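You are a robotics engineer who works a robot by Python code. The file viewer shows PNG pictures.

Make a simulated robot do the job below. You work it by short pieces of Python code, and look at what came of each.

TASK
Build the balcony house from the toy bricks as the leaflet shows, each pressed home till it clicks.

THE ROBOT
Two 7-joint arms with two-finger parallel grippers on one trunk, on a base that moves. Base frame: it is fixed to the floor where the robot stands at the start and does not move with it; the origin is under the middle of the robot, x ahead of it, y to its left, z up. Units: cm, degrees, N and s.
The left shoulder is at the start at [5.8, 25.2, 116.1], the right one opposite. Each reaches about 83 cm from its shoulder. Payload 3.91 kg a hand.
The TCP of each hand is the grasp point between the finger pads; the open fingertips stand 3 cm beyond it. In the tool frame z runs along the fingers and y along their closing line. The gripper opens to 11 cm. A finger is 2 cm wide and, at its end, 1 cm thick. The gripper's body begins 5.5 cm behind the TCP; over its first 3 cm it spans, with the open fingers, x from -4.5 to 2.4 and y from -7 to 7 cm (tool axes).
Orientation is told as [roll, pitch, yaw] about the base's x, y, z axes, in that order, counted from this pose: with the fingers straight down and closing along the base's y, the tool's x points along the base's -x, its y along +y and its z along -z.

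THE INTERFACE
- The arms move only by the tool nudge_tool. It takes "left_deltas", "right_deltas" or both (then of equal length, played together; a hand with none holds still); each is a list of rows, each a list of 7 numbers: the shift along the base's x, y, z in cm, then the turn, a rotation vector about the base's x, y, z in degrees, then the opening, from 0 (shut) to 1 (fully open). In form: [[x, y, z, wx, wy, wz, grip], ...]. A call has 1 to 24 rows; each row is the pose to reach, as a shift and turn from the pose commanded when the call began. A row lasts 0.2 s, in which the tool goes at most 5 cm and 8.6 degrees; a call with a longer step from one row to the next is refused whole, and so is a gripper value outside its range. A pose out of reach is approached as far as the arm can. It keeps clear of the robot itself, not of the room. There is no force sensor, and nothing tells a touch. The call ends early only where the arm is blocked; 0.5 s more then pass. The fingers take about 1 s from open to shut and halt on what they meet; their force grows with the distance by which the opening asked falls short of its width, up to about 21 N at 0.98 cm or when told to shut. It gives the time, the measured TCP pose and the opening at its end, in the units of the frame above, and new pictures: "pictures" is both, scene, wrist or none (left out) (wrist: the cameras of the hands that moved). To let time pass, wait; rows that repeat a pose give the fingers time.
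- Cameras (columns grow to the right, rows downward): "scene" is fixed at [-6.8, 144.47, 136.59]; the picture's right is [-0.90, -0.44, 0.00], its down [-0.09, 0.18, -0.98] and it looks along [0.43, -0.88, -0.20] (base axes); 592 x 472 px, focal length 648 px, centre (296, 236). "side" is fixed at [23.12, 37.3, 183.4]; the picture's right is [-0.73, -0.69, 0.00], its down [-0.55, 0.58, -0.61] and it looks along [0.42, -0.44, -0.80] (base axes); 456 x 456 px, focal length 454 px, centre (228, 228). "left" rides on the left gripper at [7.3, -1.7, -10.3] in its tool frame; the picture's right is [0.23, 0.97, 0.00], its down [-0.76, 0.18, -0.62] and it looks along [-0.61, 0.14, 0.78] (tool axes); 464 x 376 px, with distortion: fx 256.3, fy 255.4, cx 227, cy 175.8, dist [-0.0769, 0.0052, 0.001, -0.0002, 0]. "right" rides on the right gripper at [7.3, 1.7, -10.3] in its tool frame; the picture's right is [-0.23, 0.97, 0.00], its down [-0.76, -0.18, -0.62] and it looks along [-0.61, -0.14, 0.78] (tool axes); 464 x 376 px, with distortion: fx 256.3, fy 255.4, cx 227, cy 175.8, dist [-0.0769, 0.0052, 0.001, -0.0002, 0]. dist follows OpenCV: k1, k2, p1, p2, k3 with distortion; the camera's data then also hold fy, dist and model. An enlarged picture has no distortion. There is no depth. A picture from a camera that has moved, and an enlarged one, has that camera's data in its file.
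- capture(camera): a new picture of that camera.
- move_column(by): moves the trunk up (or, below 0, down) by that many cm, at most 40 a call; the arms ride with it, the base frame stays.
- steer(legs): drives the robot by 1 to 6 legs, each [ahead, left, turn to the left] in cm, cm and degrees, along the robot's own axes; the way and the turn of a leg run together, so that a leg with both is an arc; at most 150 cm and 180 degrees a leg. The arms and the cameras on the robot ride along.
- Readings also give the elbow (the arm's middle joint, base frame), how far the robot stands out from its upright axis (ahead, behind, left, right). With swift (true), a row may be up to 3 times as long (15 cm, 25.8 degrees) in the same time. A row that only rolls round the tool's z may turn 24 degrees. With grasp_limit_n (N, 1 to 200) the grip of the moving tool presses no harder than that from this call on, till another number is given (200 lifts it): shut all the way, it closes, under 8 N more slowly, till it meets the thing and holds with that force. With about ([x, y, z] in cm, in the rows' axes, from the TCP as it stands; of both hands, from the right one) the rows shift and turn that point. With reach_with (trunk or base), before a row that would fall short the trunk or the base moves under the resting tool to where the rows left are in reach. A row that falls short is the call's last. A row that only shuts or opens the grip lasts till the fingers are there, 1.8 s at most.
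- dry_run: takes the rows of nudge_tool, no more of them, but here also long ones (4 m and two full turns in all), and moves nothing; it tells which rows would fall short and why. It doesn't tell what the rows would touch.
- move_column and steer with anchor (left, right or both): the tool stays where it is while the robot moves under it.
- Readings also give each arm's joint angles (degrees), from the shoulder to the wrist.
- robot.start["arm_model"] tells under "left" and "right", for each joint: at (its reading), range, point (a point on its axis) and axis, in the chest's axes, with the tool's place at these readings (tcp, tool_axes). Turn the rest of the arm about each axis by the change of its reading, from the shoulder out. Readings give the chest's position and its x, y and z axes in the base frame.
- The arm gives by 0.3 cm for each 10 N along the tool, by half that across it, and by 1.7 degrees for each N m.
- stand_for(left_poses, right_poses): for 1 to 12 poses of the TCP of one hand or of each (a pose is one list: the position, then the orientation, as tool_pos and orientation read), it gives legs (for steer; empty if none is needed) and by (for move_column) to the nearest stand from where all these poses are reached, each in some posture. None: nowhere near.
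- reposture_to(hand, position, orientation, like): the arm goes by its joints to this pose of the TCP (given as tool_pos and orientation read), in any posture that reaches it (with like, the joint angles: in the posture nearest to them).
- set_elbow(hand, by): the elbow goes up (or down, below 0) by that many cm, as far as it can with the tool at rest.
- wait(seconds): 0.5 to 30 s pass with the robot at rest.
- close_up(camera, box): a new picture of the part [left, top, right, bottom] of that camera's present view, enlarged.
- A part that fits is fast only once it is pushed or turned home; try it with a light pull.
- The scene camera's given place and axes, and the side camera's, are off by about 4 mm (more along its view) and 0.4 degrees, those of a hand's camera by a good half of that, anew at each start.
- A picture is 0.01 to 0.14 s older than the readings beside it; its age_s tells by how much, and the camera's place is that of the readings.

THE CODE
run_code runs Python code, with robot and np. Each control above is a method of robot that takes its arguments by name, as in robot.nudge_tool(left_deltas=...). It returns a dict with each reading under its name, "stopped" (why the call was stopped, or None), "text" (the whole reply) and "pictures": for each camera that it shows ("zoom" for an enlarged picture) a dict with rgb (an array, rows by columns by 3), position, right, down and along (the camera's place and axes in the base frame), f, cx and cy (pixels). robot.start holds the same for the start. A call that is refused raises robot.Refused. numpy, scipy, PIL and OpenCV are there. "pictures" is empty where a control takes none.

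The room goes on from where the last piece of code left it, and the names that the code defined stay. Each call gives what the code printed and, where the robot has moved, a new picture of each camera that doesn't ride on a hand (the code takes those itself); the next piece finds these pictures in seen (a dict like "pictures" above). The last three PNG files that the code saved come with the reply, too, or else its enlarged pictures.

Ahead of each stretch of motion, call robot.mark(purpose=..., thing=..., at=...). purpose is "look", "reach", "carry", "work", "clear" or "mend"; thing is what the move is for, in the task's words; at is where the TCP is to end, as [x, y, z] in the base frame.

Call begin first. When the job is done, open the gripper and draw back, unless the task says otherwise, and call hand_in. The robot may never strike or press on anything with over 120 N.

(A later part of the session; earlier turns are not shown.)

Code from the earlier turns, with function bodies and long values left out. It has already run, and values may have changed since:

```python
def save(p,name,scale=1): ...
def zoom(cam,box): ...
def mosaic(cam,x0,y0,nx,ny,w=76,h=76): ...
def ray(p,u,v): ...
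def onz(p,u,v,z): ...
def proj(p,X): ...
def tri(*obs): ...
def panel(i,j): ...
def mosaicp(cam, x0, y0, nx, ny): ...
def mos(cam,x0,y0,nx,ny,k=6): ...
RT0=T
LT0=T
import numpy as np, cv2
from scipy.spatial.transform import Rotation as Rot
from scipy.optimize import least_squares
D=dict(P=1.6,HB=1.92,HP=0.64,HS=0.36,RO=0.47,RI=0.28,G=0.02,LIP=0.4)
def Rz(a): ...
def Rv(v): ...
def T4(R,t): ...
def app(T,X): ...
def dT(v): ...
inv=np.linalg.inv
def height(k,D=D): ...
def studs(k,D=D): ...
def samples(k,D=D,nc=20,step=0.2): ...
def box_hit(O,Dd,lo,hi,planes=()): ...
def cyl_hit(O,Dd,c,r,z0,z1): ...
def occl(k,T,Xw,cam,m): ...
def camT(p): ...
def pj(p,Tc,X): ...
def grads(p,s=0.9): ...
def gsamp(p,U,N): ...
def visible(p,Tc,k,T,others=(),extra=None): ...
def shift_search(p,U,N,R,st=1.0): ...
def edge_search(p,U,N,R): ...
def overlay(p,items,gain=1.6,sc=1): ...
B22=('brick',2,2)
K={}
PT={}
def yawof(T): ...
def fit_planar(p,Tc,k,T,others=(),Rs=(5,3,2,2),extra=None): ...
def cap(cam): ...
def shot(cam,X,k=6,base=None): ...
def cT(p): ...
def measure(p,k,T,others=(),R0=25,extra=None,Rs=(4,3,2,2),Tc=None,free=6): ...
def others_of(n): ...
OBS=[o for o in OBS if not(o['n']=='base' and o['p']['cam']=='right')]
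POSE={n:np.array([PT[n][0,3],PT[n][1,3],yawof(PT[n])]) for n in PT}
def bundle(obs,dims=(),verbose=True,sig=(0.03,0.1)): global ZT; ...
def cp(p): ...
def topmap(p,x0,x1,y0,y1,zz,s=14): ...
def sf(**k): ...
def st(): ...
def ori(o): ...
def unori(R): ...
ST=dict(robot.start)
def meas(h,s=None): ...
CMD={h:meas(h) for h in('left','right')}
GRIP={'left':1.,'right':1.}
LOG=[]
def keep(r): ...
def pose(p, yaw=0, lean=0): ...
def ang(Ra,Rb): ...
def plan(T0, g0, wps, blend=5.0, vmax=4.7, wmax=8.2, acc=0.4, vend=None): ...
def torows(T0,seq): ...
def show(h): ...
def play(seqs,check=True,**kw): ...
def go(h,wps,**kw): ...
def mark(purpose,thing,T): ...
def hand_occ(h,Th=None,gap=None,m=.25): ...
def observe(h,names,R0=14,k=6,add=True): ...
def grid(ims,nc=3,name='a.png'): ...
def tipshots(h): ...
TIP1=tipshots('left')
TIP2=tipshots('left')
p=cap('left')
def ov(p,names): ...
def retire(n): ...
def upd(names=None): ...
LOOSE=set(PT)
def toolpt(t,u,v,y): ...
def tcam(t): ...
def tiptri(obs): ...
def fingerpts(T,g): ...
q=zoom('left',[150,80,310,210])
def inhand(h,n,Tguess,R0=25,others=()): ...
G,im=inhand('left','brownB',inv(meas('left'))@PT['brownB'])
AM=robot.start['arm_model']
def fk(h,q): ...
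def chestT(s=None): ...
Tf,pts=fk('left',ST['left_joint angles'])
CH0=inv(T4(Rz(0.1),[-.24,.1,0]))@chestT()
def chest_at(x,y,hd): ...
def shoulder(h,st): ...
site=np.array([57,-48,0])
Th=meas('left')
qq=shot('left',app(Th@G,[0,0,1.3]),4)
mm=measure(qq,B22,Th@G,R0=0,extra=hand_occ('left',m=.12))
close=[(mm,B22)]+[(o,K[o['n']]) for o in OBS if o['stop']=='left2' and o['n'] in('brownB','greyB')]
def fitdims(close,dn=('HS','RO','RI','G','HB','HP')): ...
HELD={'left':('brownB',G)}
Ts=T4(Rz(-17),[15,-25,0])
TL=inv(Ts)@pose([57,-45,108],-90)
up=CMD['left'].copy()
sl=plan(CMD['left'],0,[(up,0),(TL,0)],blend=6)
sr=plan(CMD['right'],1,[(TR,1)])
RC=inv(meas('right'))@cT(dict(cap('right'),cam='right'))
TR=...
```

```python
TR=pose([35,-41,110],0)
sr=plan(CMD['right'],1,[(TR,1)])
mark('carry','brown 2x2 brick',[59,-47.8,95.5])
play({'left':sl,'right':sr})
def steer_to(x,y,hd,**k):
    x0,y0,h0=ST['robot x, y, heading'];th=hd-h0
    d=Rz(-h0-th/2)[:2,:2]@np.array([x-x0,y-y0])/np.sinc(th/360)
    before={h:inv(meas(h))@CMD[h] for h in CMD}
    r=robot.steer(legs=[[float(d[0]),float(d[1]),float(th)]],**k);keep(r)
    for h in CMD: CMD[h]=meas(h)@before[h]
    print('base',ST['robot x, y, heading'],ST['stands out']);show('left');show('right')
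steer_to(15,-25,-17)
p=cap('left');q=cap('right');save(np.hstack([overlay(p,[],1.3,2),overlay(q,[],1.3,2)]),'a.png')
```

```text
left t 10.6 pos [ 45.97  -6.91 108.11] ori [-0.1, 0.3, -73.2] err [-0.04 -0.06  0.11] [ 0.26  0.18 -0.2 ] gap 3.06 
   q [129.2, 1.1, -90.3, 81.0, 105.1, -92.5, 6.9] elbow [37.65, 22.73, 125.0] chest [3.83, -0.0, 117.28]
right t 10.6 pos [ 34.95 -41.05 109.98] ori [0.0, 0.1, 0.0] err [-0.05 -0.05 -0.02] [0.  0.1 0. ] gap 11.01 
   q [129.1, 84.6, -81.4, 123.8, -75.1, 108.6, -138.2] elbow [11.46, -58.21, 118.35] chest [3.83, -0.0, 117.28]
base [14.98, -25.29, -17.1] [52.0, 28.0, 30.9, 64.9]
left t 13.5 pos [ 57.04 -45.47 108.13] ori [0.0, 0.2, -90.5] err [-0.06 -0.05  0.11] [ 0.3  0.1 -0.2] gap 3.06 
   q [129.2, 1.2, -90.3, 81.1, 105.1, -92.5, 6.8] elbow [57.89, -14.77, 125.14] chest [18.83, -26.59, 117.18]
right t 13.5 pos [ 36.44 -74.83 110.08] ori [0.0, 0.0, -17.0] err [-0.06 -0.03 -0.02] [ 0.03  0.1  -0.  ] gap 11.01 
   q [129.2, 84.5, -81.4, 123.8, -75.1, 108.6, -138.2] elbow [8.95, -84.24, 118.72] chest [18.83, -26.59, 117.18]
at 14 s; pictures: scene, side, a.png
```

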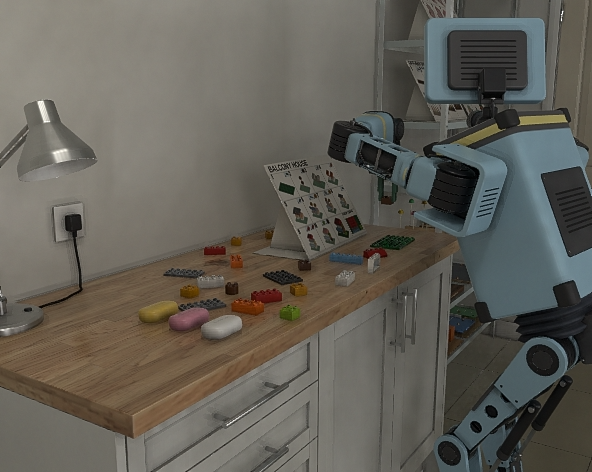

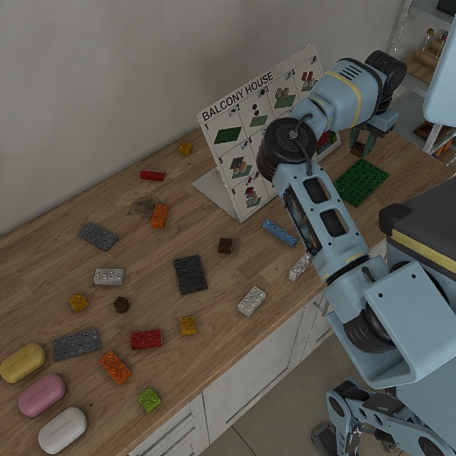

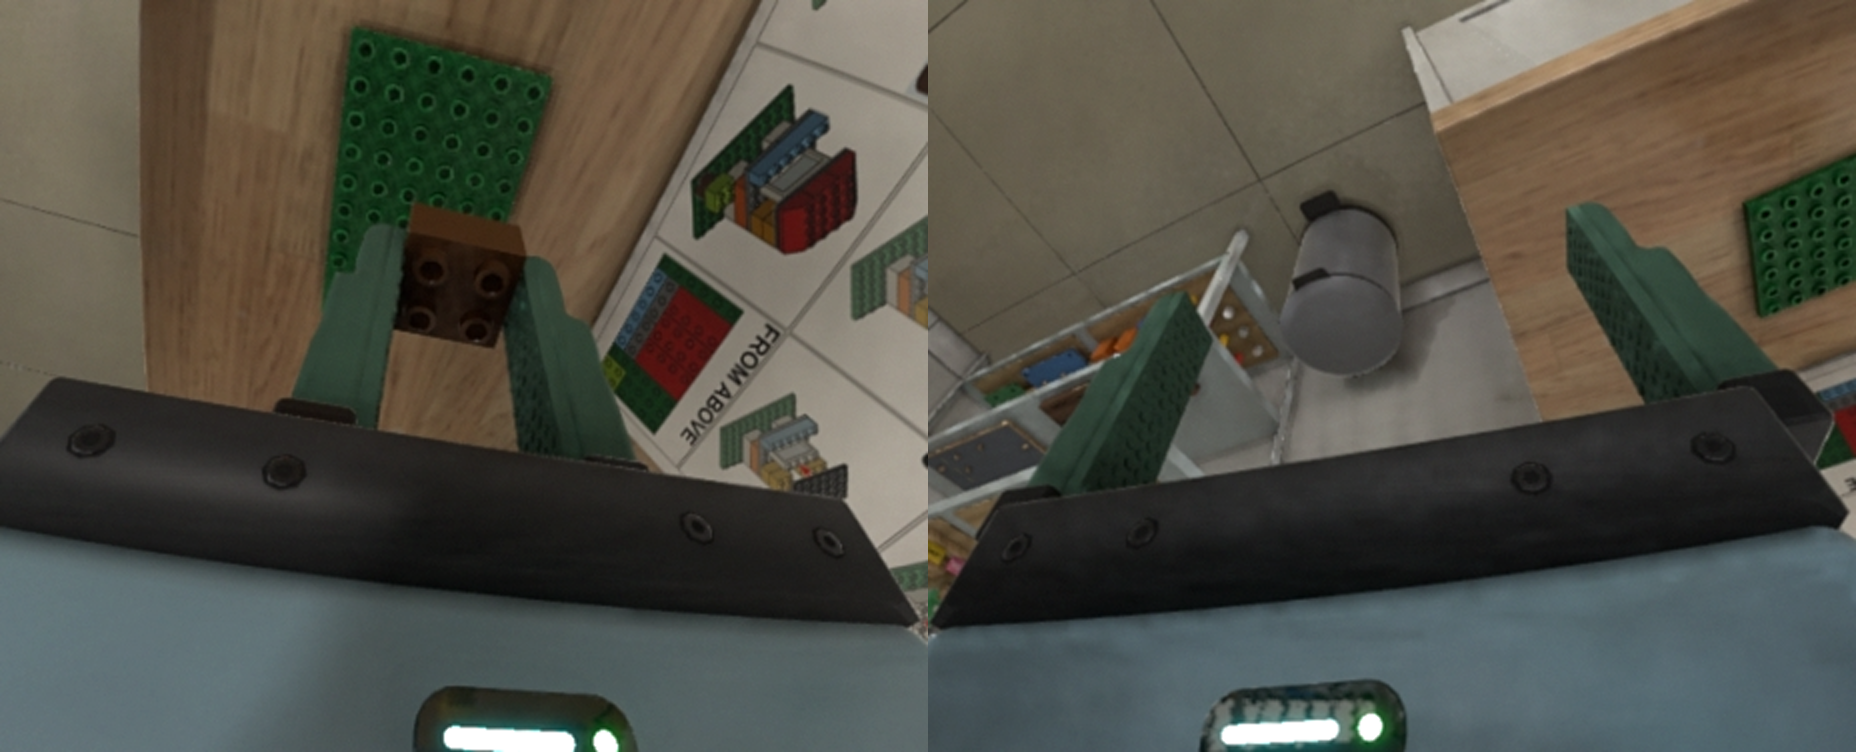

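```python
HP,HB=.64,1.92
def slot(u,v,z,rot=0): return T4(Rz(rot),[(u-5)*1.6,(v-3)*1.6,z])
z1=HP+2*HB;z2=z1+HP;z3=z2+2*HB;z4=z3+HP
ASM={'base':np.eye(4)};TB=PT['base'].copy()
def gfit(pics,parts,Tg,occ=(),extra=None,R0=0,Rs=(5,3,2,2),tilt=.3):
    # parts: list of (kind, pose in the group); fits the group's pose Tg in all pictures
    T0=Tg.copy()
    def vis(Tg):
        V=[]
        for p in pics:
            Tc=cT(p)
            for i,(k,Tr) in enumerate(parts):
                oth=[(k2,Tg@T2) for j,(k2,T2) in enumerate(parts) if j!=i]+list(occ)
                idx,U,N=visible(p,Tc,k,Tg@Tr,oth,extra)
                if len(idx)>3: V.append((p,Tc,app(Tr,samples(k)[0][idx]),U,N,i))
        return V
    if R0>0:
        V=vis(Tg);best=None;s=np.arange(-R0,R0+1e-6,.04)
        S=np.array([[a,b,0] for a in s for b in s]);sc=np.zeros(len(S))
        for p,Tc,X,U,N,_ in V:
            st=max(1,len(X)//80);X=app(Tg,X[::st]);N=N[::st]
            UU=pj(p,Tc,(X[:,None]+S[None]).reshape(-1,3)).reshape(len(X),len(S),2)
            sc+=np.sqrt(gsamp(p,UU,N[:,None])).sum(0)*st
        Tg=Tg.copy();Tg[:3,3]+=S[sc.argmax()]
    for R in Rs:
        V=vis(Tg);E=[edge_search(p,U,N,R) for p,Tc,X,U,N,_ in V]
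        c=app(Tg,np.vstack([v[2] for v in V]).mean(0))
        def mv(v): return T4(np.eye(3),c)@dT(v)@T4(np.eye(3),-c)@Tg
        def f(v):
            T=mv(v);rv=Rot.from_matrix(T[:3,:3]@T0[:3,:3].T).as_rotvec(degrees=True)
            return np.concatenate([((pj(p,Tc,app(T,X))-Q)*N).sum(1)*w for (p,Tc,X,U,N,_),(Q,w) in zip(V,E)]+[rv[:2]/tilt*.5])
        Tg=mv(least_squares(f,np.zeros(6),loss='cauchy',f_scale=R/3).x)
    r=[((pj(p,Tc,app(Tg,X))-Q)*N).sum(1) for (p,Tc,X,U,N,_),(Q,w) in zip(V,E)];W=[e[1] for e in E]
    inl=float(np.mean((np.abs(np.concatenate(r))<1)&(np.concatenate(W)>.3)))
    ims=[overlay(p,[(pj(p,v[1],app(Tg,v[2])),(0,255,255)) for v in V if v[0] is p])[:376] for p in pics]
    return Tg,inl,ims,sum(len(x) for x in r)
def held_occ(h): return [(K[HELD[h][0]],meas(h)@HELD[h][1])] if h in HELD else []
def tiles(h,parts,Tg,occ,k=3,nmax=4):
    base=dict(cap(h),cam=h);Tc=cT(base);ex=hand_occ(h);U=[]
    wide=dict(rgb=np.zeros((376,464,3)),f=256.,cx=227,cy=175.8)
    for i,(kk,Tr) in enumerate(parts):
        idx,u,N=visible(wide,Tc,kk,Tg@Tr,[(k2,Tg@T2) for j,(k2,T2) in enumerate(parts) if j!=i]+list(occ),ex)
        if len(idx): U.append(proj(base,app(Tg@Tr,samples(kk)[0][idx])))
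    U=np.vstack(U);bw,bh=464/k,376/k;out=[]
    for _ in range(nmax):
        if len(U)<40: break
        best=max(((np.sum((U[:,0]>x+3)&(U[:,0]<x+bw-3)&(U[:,1]>y+3)&(U[:,1]<y+bh-3)),x,y) for x in np.linspace(0,464-bw,25) for y in np.linspace(0,376-bh,21)))
        n,x,y=best
        if n<40: break
        p=zoom(h,[x,y,x+bw,y+bh]);p['cam']=h;out.append(p);U=U[~((U[:,0]>x)&(U[:,0]<x+bw)&(U[:,1]>y)&(U[:,1]<y+bh))]
    return out
def asm_parts(): return [(K[n],T) for n,T in ASM.items()]
def see_house(h='left',R0=.5,k=3,nmax=4):
    global TB
    parts=asm_parts();occ=held_occ(h);pics=tiles(h,parts,TB,occ,k,nmax)
    T,inl,ims,n=gfit(pics,parts,TB,occ,hand_occ(h),R0=R0)
    print('house inl %.2f n %d'%(inl,n),T[:3,3].round(3).tolist(),Rot.from_matrix(T[:3,:3]).as_euler('xyz',degrees=True),'moved',T[:3,3]-TB[:3,3]);TB=T
    return ims
def see_held(h='left',R0=.3,k=None,tilt=2.):
    n,G=HELD[h];Th=meas(h);parts=[(K[n],np.eye(4))]
    k=k or (3.6 if max(K[n][1:])<=2 else 3)
    pics=tiles(h,parts,Th@G,[],k,1 if max(K[n][1:])<=2 else 3)
    T,inl,ims,c=gfit(pics,parts,Th@G,[],hand_occ(h,m=.12),R0=R0,tilt=tilt)
    G2=inv(Th)@T;print('held',n,'inl %.2f n %d'%(inl,c),G2[:3,3].round(3).tolist(),'slip',G2[:3,3]-G[:3,3],Rot.from_matrix(G2[:3,:3]@G[:3,:3].T).as_rotvec(degrees=True))
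    HELD[h]=(n,G2);return ims
def rel(h,S):
    # held part against its slot, in house axes (u,v,up)
    T=inv(TB)@meas(h)@HELD[h][1];d=T[:3,3]-S[:3,3];rv=Rot.from_matrix(T[:3,:3]@S[:3,:3].T).as_rotvec(degrees=True)
    print('off slot: u,v,up',d.round(3).tolist(),'turn',rv);return d,rv
def cmd_for(h,S,up):
    # commanded pose that brings the held part to 'up' above its slot
    want=TB@T4(np.eye(3),[0,0,up])@S@inv(HELD[h][1]);M_=meas(h);C_=CMD[h]
    return T4(want[:3,:3]@M_[:3,:3].T@C_[:3,:3],want[:3,3]-M_[:3,3]+C_[:3,3])
LOOSE.discard('base');TB=PT.pop('base')
i1=see_held();i2=see_house(R0=.7)
S=slot(4,5,HP,0);rel('left',S)
grid(i1+i2)
```

```text
held brownB inl 0.82 n 227 [-0.115, -0.033, 3.68] slip [ 0.1  -0.17 -0.29] [ 0.57 -0.17 -0.23]
house inl 0.99 n 1399 [56.018, -49.521, 91.154] [  0.03  -0.13 -90.73] moved [-0.    0.14  0.11]
off slot: u,v,up [-2.33, -2.256, 12.664] turn [-0.19  0.01 -0.01]
at 14 s; pictures: a.png
```

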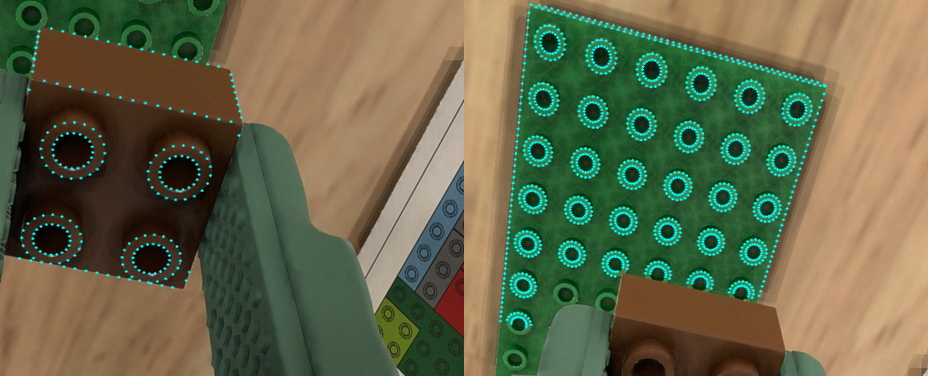

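```python
p0=cap('left');LN=inv(meas('left'))@camT(p0);print(LN)
print(inv(TIP1[0]['Th'])@camT(TIP1[0]));print(inv(TIP2[0]['Th'])@camT(TIP2[0]));print(inv(Th)@camT(qq));print(inv(meas('left',robot.start))@camT(LT0[0]))
G1,im=inhand('left','brownB',HELD['left'][1],R0=4);save(im,'a.png')
G2,im=inhand('left','brownB',G,R0=10);save(im,'b.png')
```

```text
[[  0.23  -0.76  -0.61   7.44]
 [  0.97   0.18   0.14  -1.69]
 [  0.    -0.62   0.78 -10.37]
 [  0.     0.     0.     1.  ]]
[[  0.23  -0.76  -0.61   7.42]
 [  0.97   0.18   0.14  -1.62]
 [  0.    -0.62   0.78 -10.45]
 [  0.     0.     0.     1.  ]]
[[  0.23  -0.76  -0.61   7.48]
 [  0.97   0.18   0.14  -1.67]
 [ -0.    -0.62   0.78 -10.34]
 [  0.     0.     0.     1.  ]]
[[  0.23  -0.76  -0.61   7.32]
 [  0.97   0.18   0.14  -1.56]
 [ -0.    -0.62   0.78 -10.06]
 [  0.     0.     0.     1.  ]]
[[  0.22  -0.76  -0.61   7.37]
 [  0.97   0.18   0.14  -1.66]
 [  0.    -0.62   0.78 -10.43]
 [  0.     0.     0.     1.  ]]
in hand brownB inl 0.85 t [-0.118, -0.032, 3.686] d [ 0.    0.   -0.01] [-0.04  0.04  0.  ]
in hand brownB inl 0.83 t [-0.118, -0.028, 3.687] d [-0.1  -0.16  0.28] [-0.49 -0.15  0.26]
at 14 s; pictures: a.png, b.png
```

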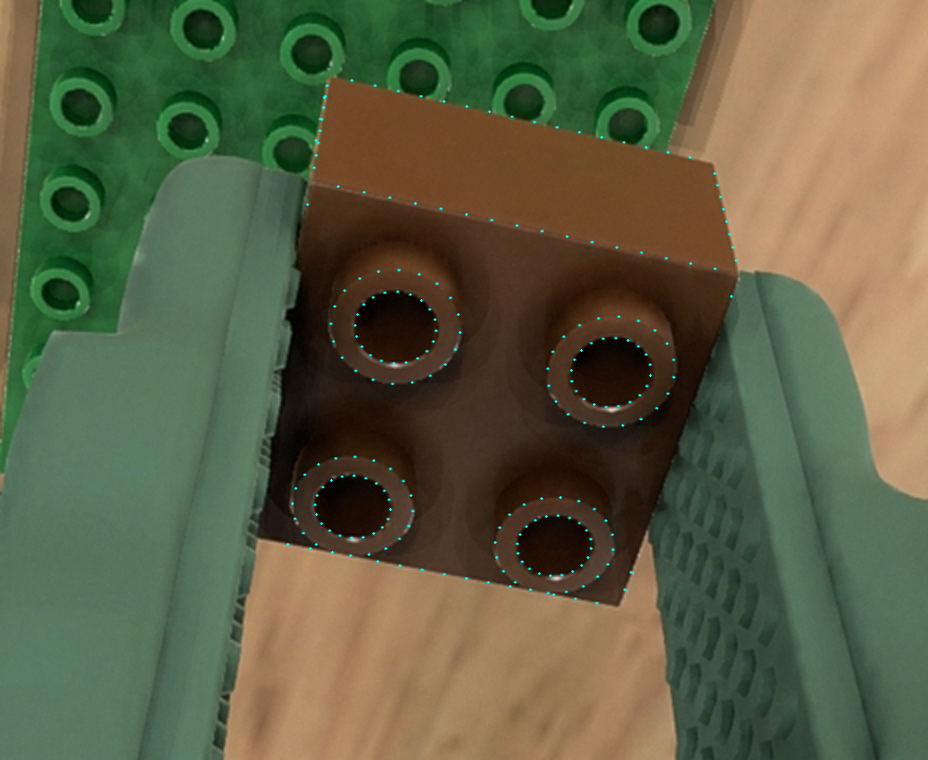

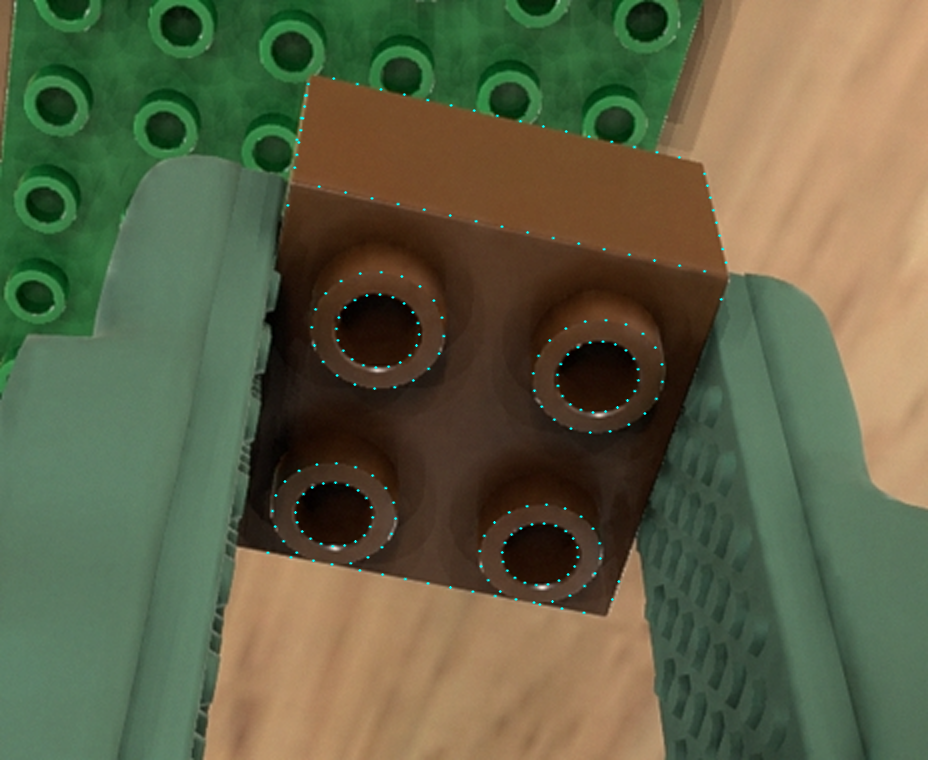

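```python
def meas0(h,s=None):
    s=s or ST;return T4(ori(s[h+'_orientation']),s[h+'_tool_pos'])
LNs=[LN,inv(TIP1[0]['Th'])@camT(TIP1[0]),inv(TIP2[0]['Th'])@camT(TIP2[0]),inv(meas0('left',robot.start))@camT(LT0[0])]
MN={'left':T4(Rot.from_matrix([t[:3,:3] for t in LNs]).mean().as_matrix(),np.mean([t[:3,3] for t in LNs],0)),'right':inv(meas0('right',robot.start))@camT(RT0[0])}
HM={}
def meas(h):
    if h not in HM or HM[h][0]!=len(LOG): HM[h]=(len(LOG),camT(cap(h))@inv(MN[h]))
    return HM[h][1].copy()
see_held();see_house(R0=0)
Th=cmd_for('left',S,1.0)
mark('carry','brown 2x2 brick',cmd_for('left',S,0))
go('left',[(cmd_for('left',S,4.5),0),(Th,0)],blend=3,vend=.15)
i1=see_held(R0=0);i2=see_house(R0=.3);rel('left',S)
grid(i1+i2)
```

```text
held brownB inl 0.82 n 226 [-0.125, -0.008, 3.662] slip [-0.01  0.03 -0.02] [-0.03  0.04  0.1 ]
house inl 0.99 n 1397 [56.018, -49.524, 91.154] [  0.07  -0.2  -90.73] moved [-0. -0. -0.]
left t 15.2 pos [ 59.37 -47.72  96.4 ] ori [0.0, 0.2, -90.5] err [0.05 0.08 0.04] [ 0.35  0.34 -0.18] gap 3.06 
   q [118.2, -2.6, -97.6, 74.3, 96.3, -83.9, 2.9] elbow [58.37, -17.14, 118.43] chest [18.8, -26.56, 117.22]
held brownB inl 0.87 n 227 [-0.119, -0.019, 3.637] slip [ 0.01 -0.01 -0.03] [ 0.18 -0.25  0.02]
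house inl 0.98 n 2183 [56.1, -49.512, 91.169] [ -0.05   0.01 -90.81] moved [0.08 0.01 0.02]
off slot: u,v,up [-0.128, 0.022, 0.958] turn [-0.28 -0.38 -0.01]
at 15 s; pictures: scene, side, a.png
```

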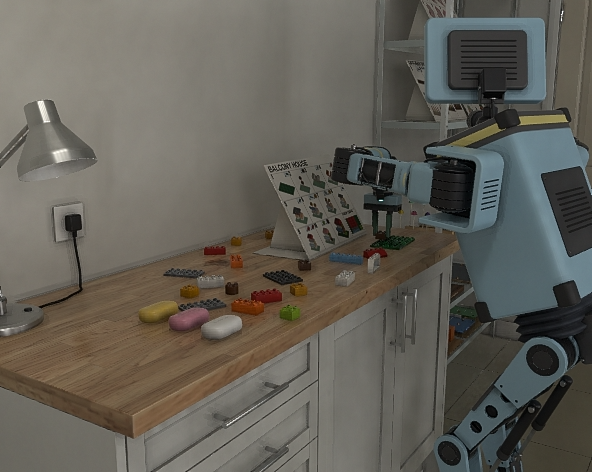

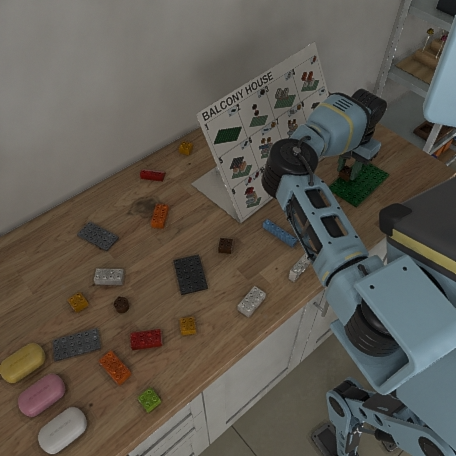

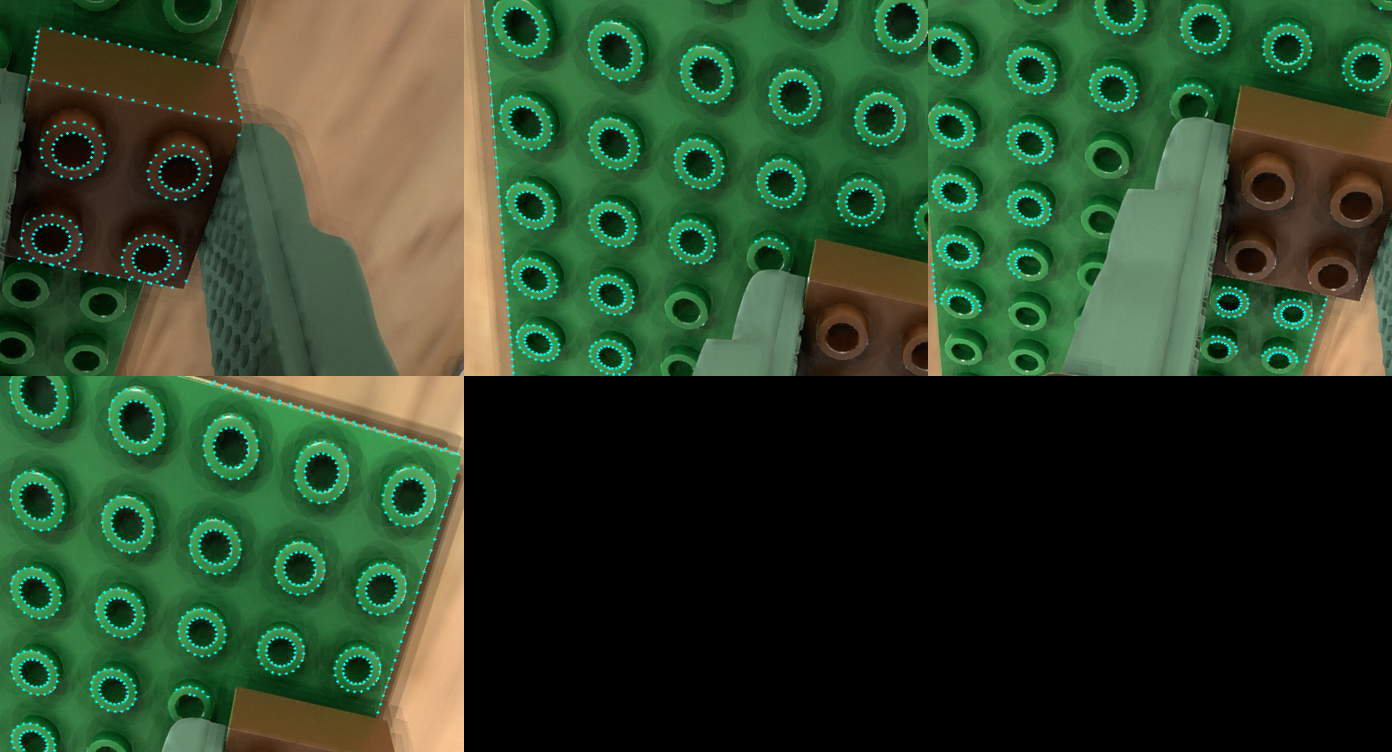

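```python
def press(h,S,ups,thing):
    Ts=[cmd_for(h,S,u) for u in ups];mark('work',thing,cmd_for(h,S,0))
    play({h:[(T,GRIP[h]) for T in Ts]})
def look(h,S,R0=.2):
    i1=see_held(h,R0=R0);i2=see_house(h,R0=R0);d=rel(h,S);grid(i1+i2);return d
press('left',S,[.8,.6,.4,.15,-.1,-.35,-.55],'brown 2x2 brick')
look('left',S);print(meas('left')[:3,3]-CMD['left'][:3,3])
q=shot('left',app(TB@S,[-1.6,0,.3]),5);save(overlay(q,[],2,2),'b.png')
```

```text
left t 16.8 pos [ 59.26 -48.    95.76] ori [0.3, 0.3, -90.5] err [-0.01 -0.04  0.91] [ 0.22  0.15 -0.21] gap 3.07 
   q [117.5, -3.5, -97.9, 73.3, 95.4, -83.7, 2.9] elbow [58.06, -17.62, 117.98] chest [18.67, -26.47, 117.29]
held brownB inl 0.89 n 228 [-0.121, -0.024, 3.631] slip [-0.   -0.   -0.01] [0.3  0.03 0.07]
house inl 0.98 n 1508 [56.096, -49.5, 91.093] [ -0.02   0.02 -90.82] moved [-0.    0.01 -0.08]
off slot: u,v,up [0.146, -0.049, 0.399] turn [-0.13 -0.11 -0.09]
[-0.01 -0.04  0.91]
at 17 s; pictures: scene, side, a.png, b.png
```

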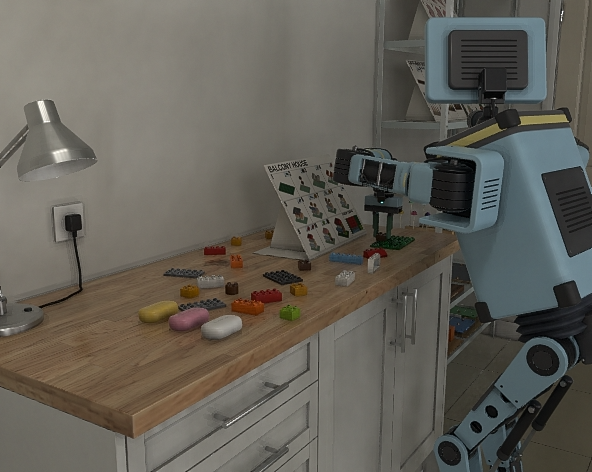

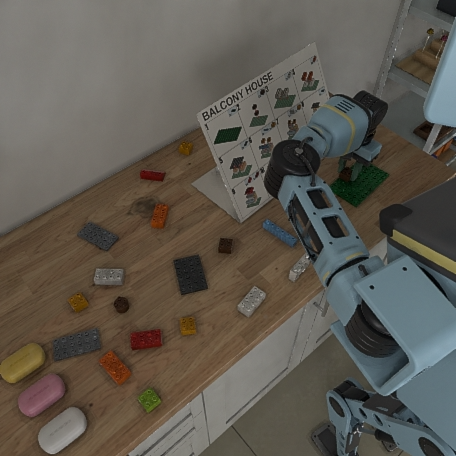

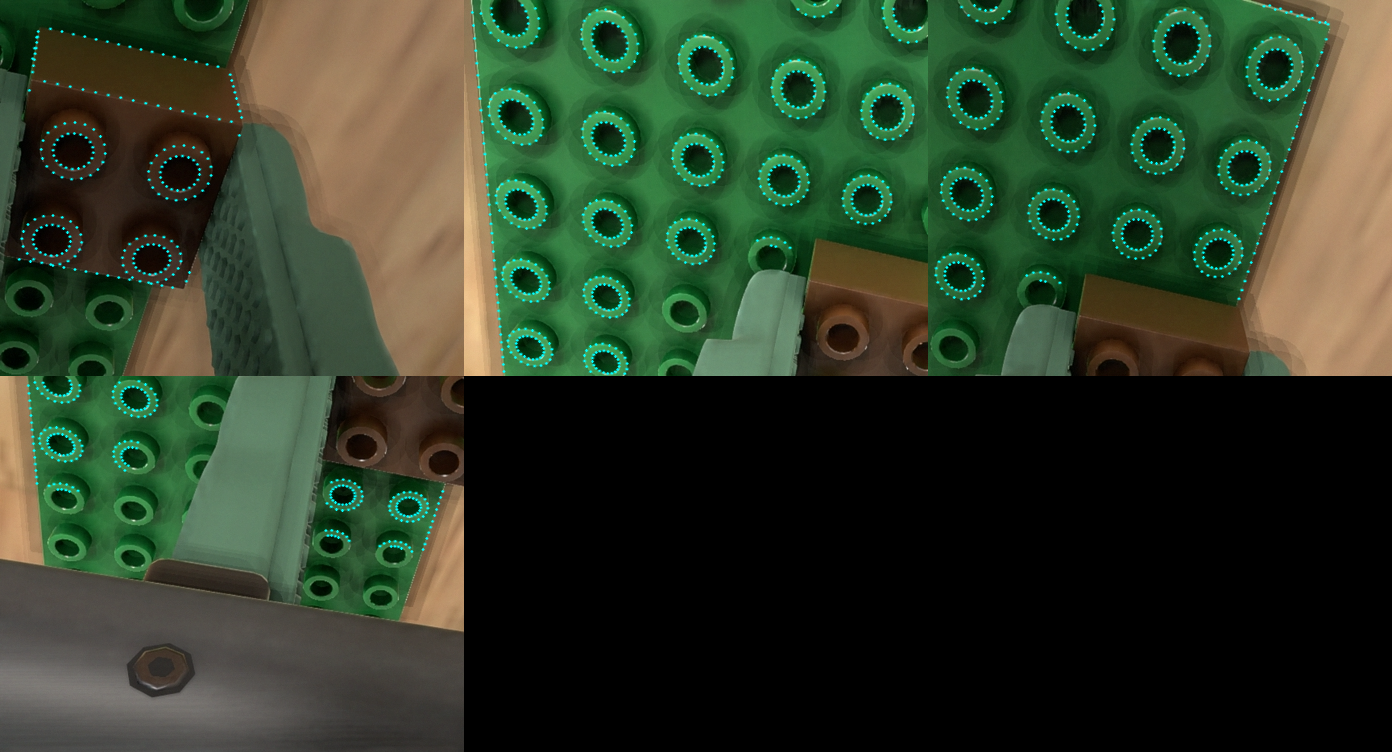

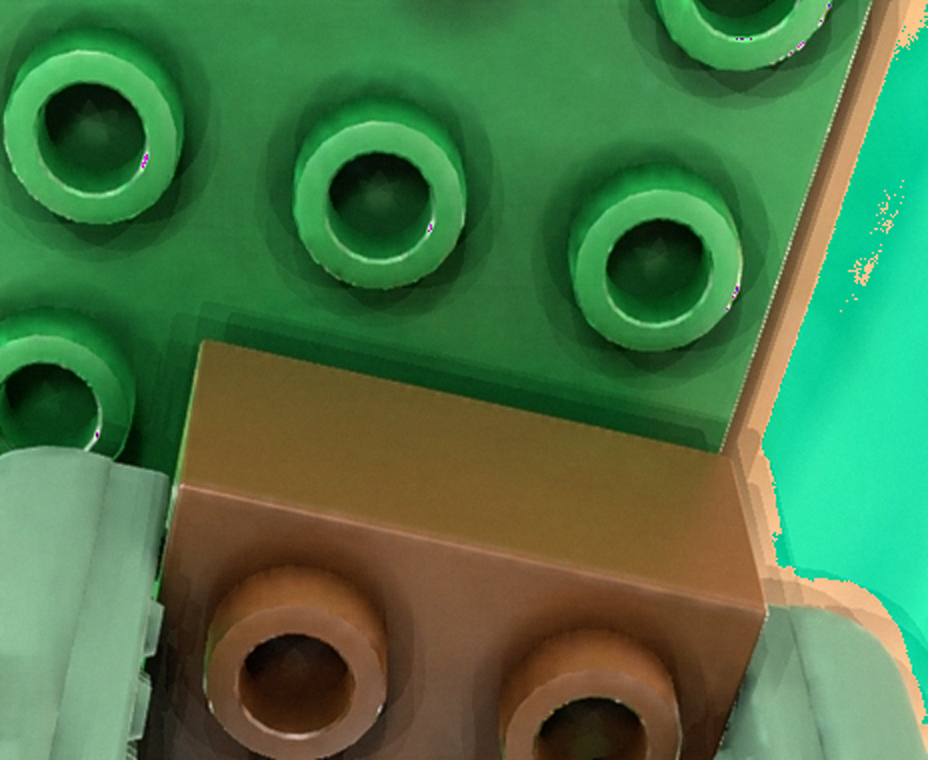

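```python
def overlay(p,items,gain=1.6,sc=1):
    im=np.clip(p['rgb'].astype(np.float32)*gain,0,255).astype(np.uint8)
    if sc!=1: im=cv2.resize(im,None,fx=sc,fy=sc,interpolation=cv2.INTER_CUBIC)
    for U,col in items:
        if U is None: continue
        for u in U: cv2.circle(im,(int(round(((u[0]+.5)*sc-.5)*8)),int(round(((u[1]+.5)*sc-.5)*8))),6,col,-1,cv2.LINE_AA,3)
    return im
def sh(T,d):
    T=T.copy();T[:3,3]+=d;return T
def hs(T,u=0,v=0,up=0): return sh(T,TB[:3,:3]@np.array([u,v,up]))
C0=CMD['left'].copy()
mark('mend','brown 2x2 brick',hs(C0,0,0,1.15))
play({'left':[(hs(C0,0,0,.6),0),(hs(C0,-.03,0,1.15),0)]})
look('left',S);print(meas('left')[:3,3]-CMD['left'][:3,3])
```

```text
left t 17.6 pos [ 59.21 -47.93  96.01] ori [0.3, 0.3, -90.6] err [-0.07 -0.01  0.01] [ 0.15  0.12 -0.22] gap 3.06 
   q [117.8, -3.2, -97.6, 74.1, 95.4, -84.0, 3.3] elbow [57.82, -17.58, 118.08] chest [18.74, -26.6, 117.27]
held brownB inl 0.88 n 226 [-0.116, -0.031, 3.62] slip [ 0.   -0.01 -0.01] [ 0.18  0.05 -0.04]
house inl 0.98 n 1927 [56.034, -49.49, 91.115] [ -0.03   0.02 -90.79] moved [-0.06  0.01  0.02]
off slot: u,v,up [0.091, -0.049, 0.639] turn [-0.26 -0.13 -0.09]
[-0.07 -0.01  0.01]
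at 18 s; pictures: scene, side, a.png
```

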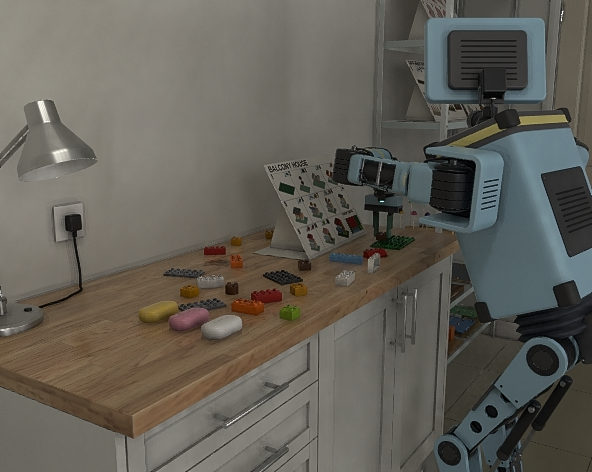

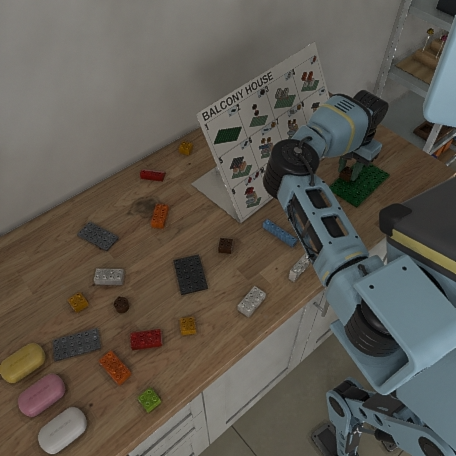

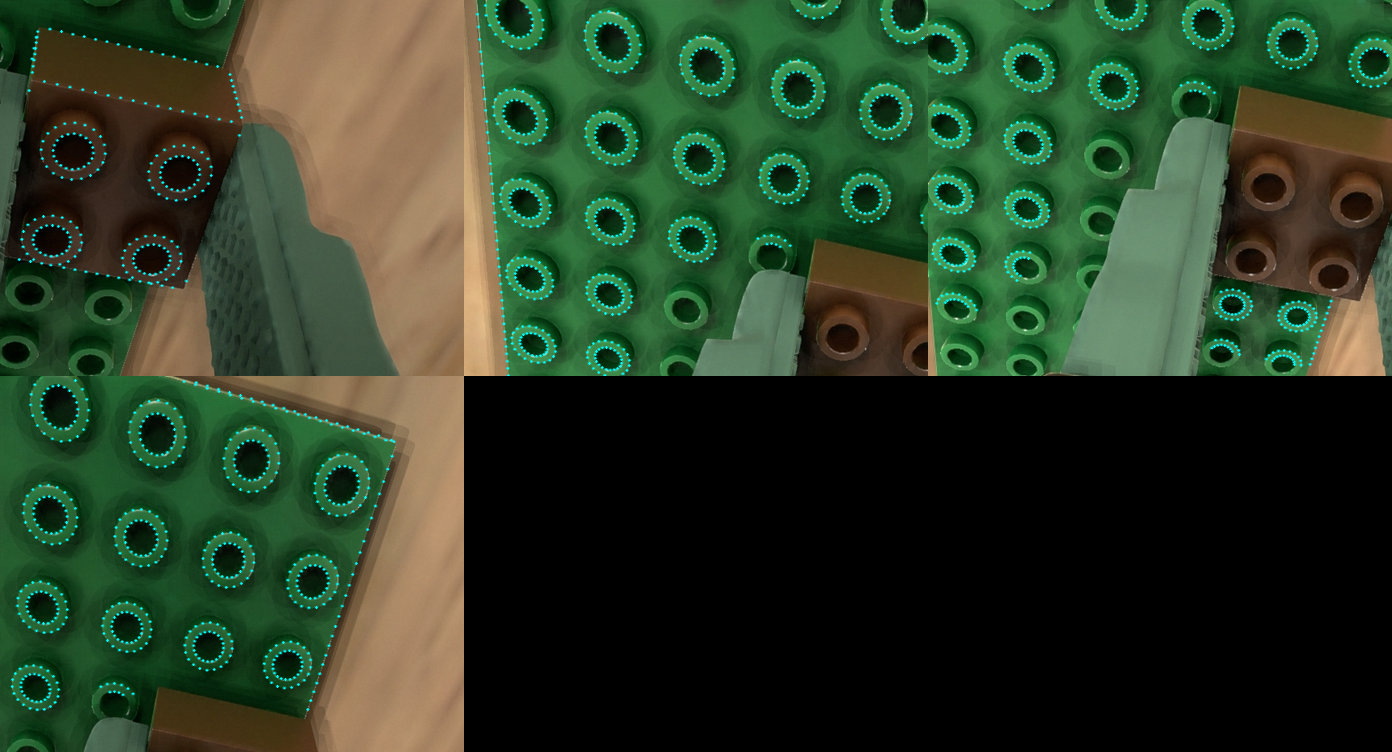

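```python
T1=cmd_for('left',S,.52)
play({'left':[(T1,0)]})
look('left',S,0);print(meas('left')[:3,3]-CMD['left'][:3,3])
```

```text
left t 18.0 pos [ 59.21 -47.82  95.86] ori [0.8, 0.6, -90.4] err [-0.1   0.03 -0.03] [ 0.32 -0.1  -0.22] gap 3.06 
   q [117.8, -3.1, -97.8, 74.5, 95.1, -84.0, 3.7] elbow [58.2, -17.0, 118.41] chest [18.74, -26.6, 117.29]
held brownB inl 0.87 n 226 [-0.118, -0.031, 3.623] slip [-0.  0.  0.] [-0.   -0.    0.01]
house inl 0.97 n 1248 [56.025, -49.515, 91.079] [  0.08   0.03 -90.72] moved [-0.01 -0.02 -0.04]
off slot: u,v,up [-0.063, -0.009, 0.513] turn [ 0.11  0.15 -0.08]
[-0.1   0.03 -0.03]
at 18 s; pictures: scene, side, a.png
```

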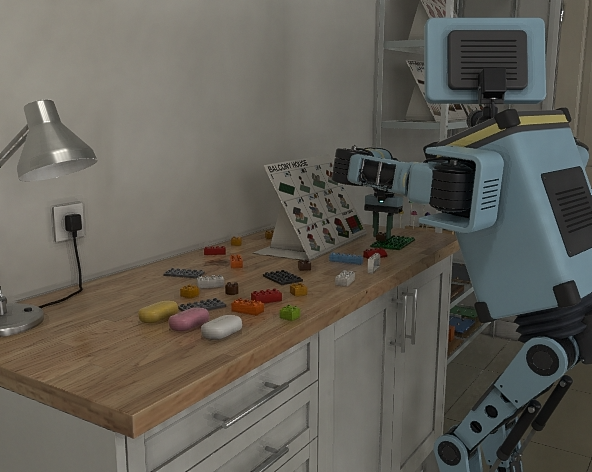

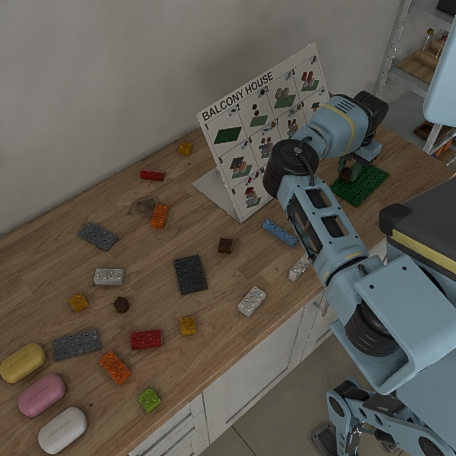

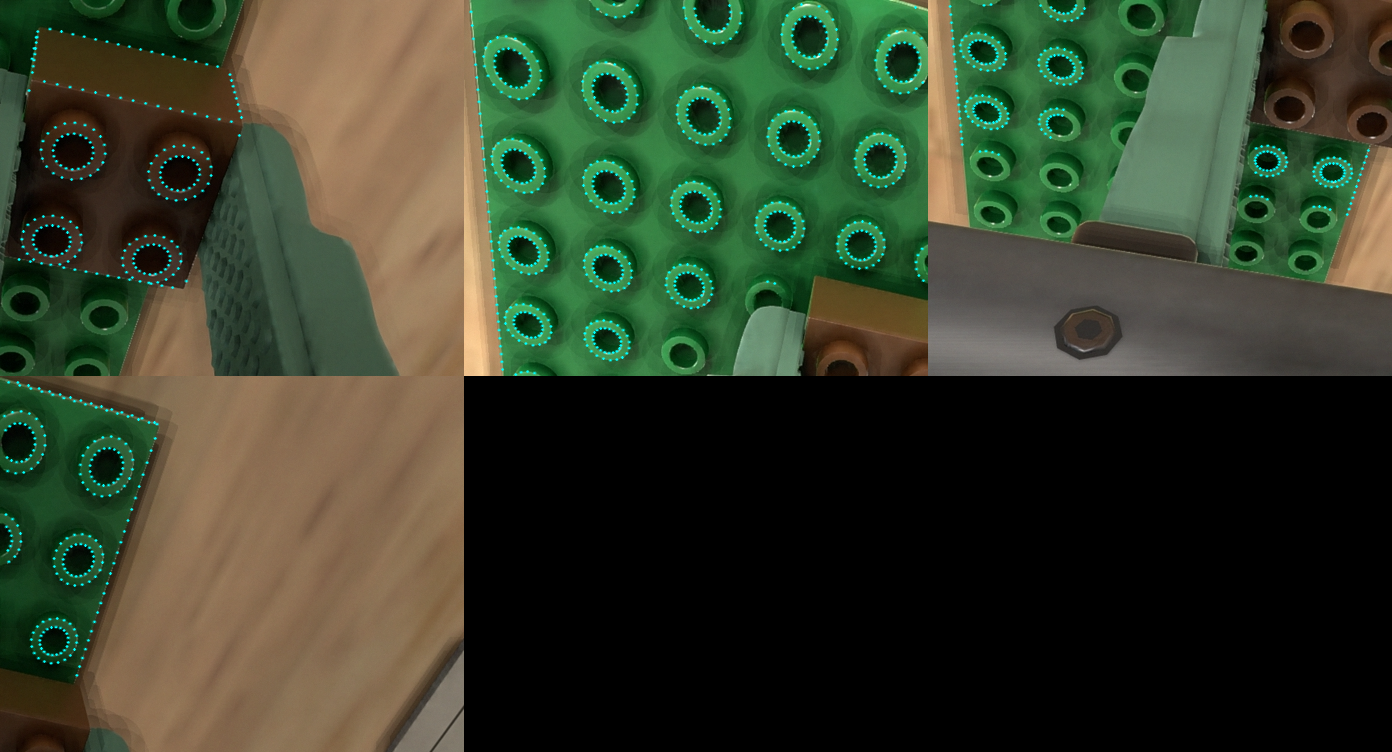

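```python
C0=CMD['left'].copy()
mark('work','brown 2x2 brick',hs(C0,0,0,-.5))
play({'left':[(hs(C0,.02,0,-d),0) for d in(.15,.35,.6,.85,1.05)]})
look('left',S,.15);print(meas('left')[:3,3]-CMD['left'][:3,3])
```

```text
left t 19.3 pos [ 59.33 -47.88  95.68] ori [0.7, 0.3, -90.4] err [ 0.02 -0.02  0.84] [-0.04  0.12 -0.23] gap 3.06 
   q [118.3, -3.2, -98.6, 74.1, 95.8, -83.0, 3.4] elbow [58.2, -17.0, 118.41] chest [18.63, -26.46, 117.11]
held brownB inl 0.93 n 225 [-0.126, -0.05, 3.588] slip [-0.01 -0.02 -0.03] [ 1.21 -0.26  0.08]
house inl 0.98 n 1222 [56.032, -49.529, 91.067] [ -0.09   0.07 -90.8 ] moved [ 0.01 -0.01 -0.01]
off slot: u,v,up [0.013, 0.066, 0.388] turn [-1.15 -0.51 -0.09]
[ 0.02 -0.02  0.84]
at 19 s; pictures: scene, side, a.png
```

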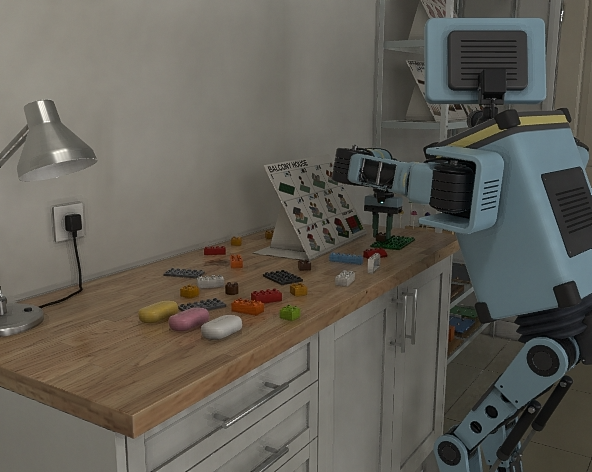

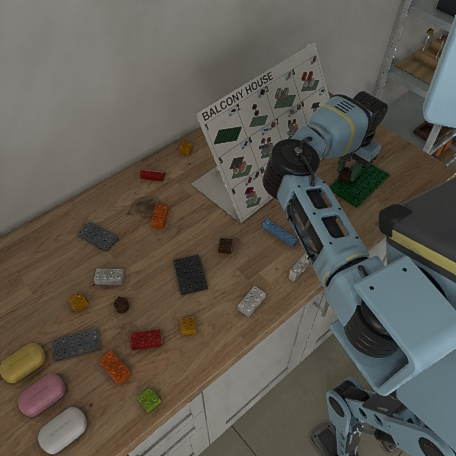

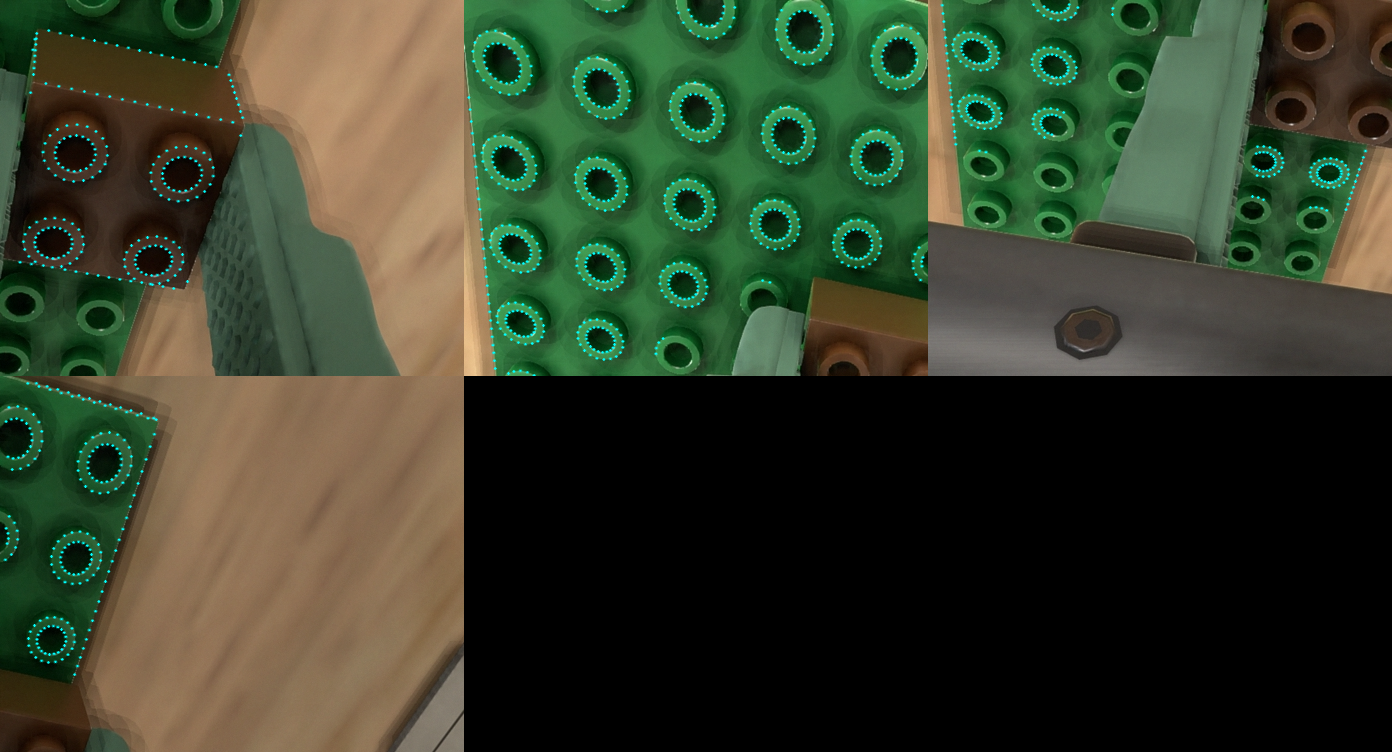

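```python
C0=CMD['left'].copy()
play({'left':[(hs(C0,0,0,.45),0),(hs(C0,0,-.03,.7),0),(hs(C0,0,-.1,.7),0)]})
look('left',S,.15);print(meas('left')[:3,3]-CMD['left'][:3,3])
```

```text
left t 20.0 pos [ 59.28 -47.98  95.73] ori [1.0, 0.5, -90.4] err [ 0.07 -0.12  0.2 ] [ 0.29 -0.08 -0.22] gap 3.08 
   q [118.4, -3.3, -98.6, 74.3, 95.7, -83.3, 3.6] elbow [57.8, -17.35, 118.56] chest [18.73, -26.58, 117.16]
held brownB inl 0.92 n 225 [-0.126, -0.06, 3.586] slip [ 0.   -0.01 -0.  ] [ 0.1  -0.01  0.03]
house inl 0.98 n 1501 [55.998, -49.607, 91.109] [ -0.01   0.14 -90.78] moved [-0.03 -0.08  0.04]
off slot: u,v,up [0.015, 0.062, 0.394] turn [-1.13 -0.26 -0.13]
[ 0.07 -0.12  0.2 ]
at 20 s; pictures: scene, side, a.png
```

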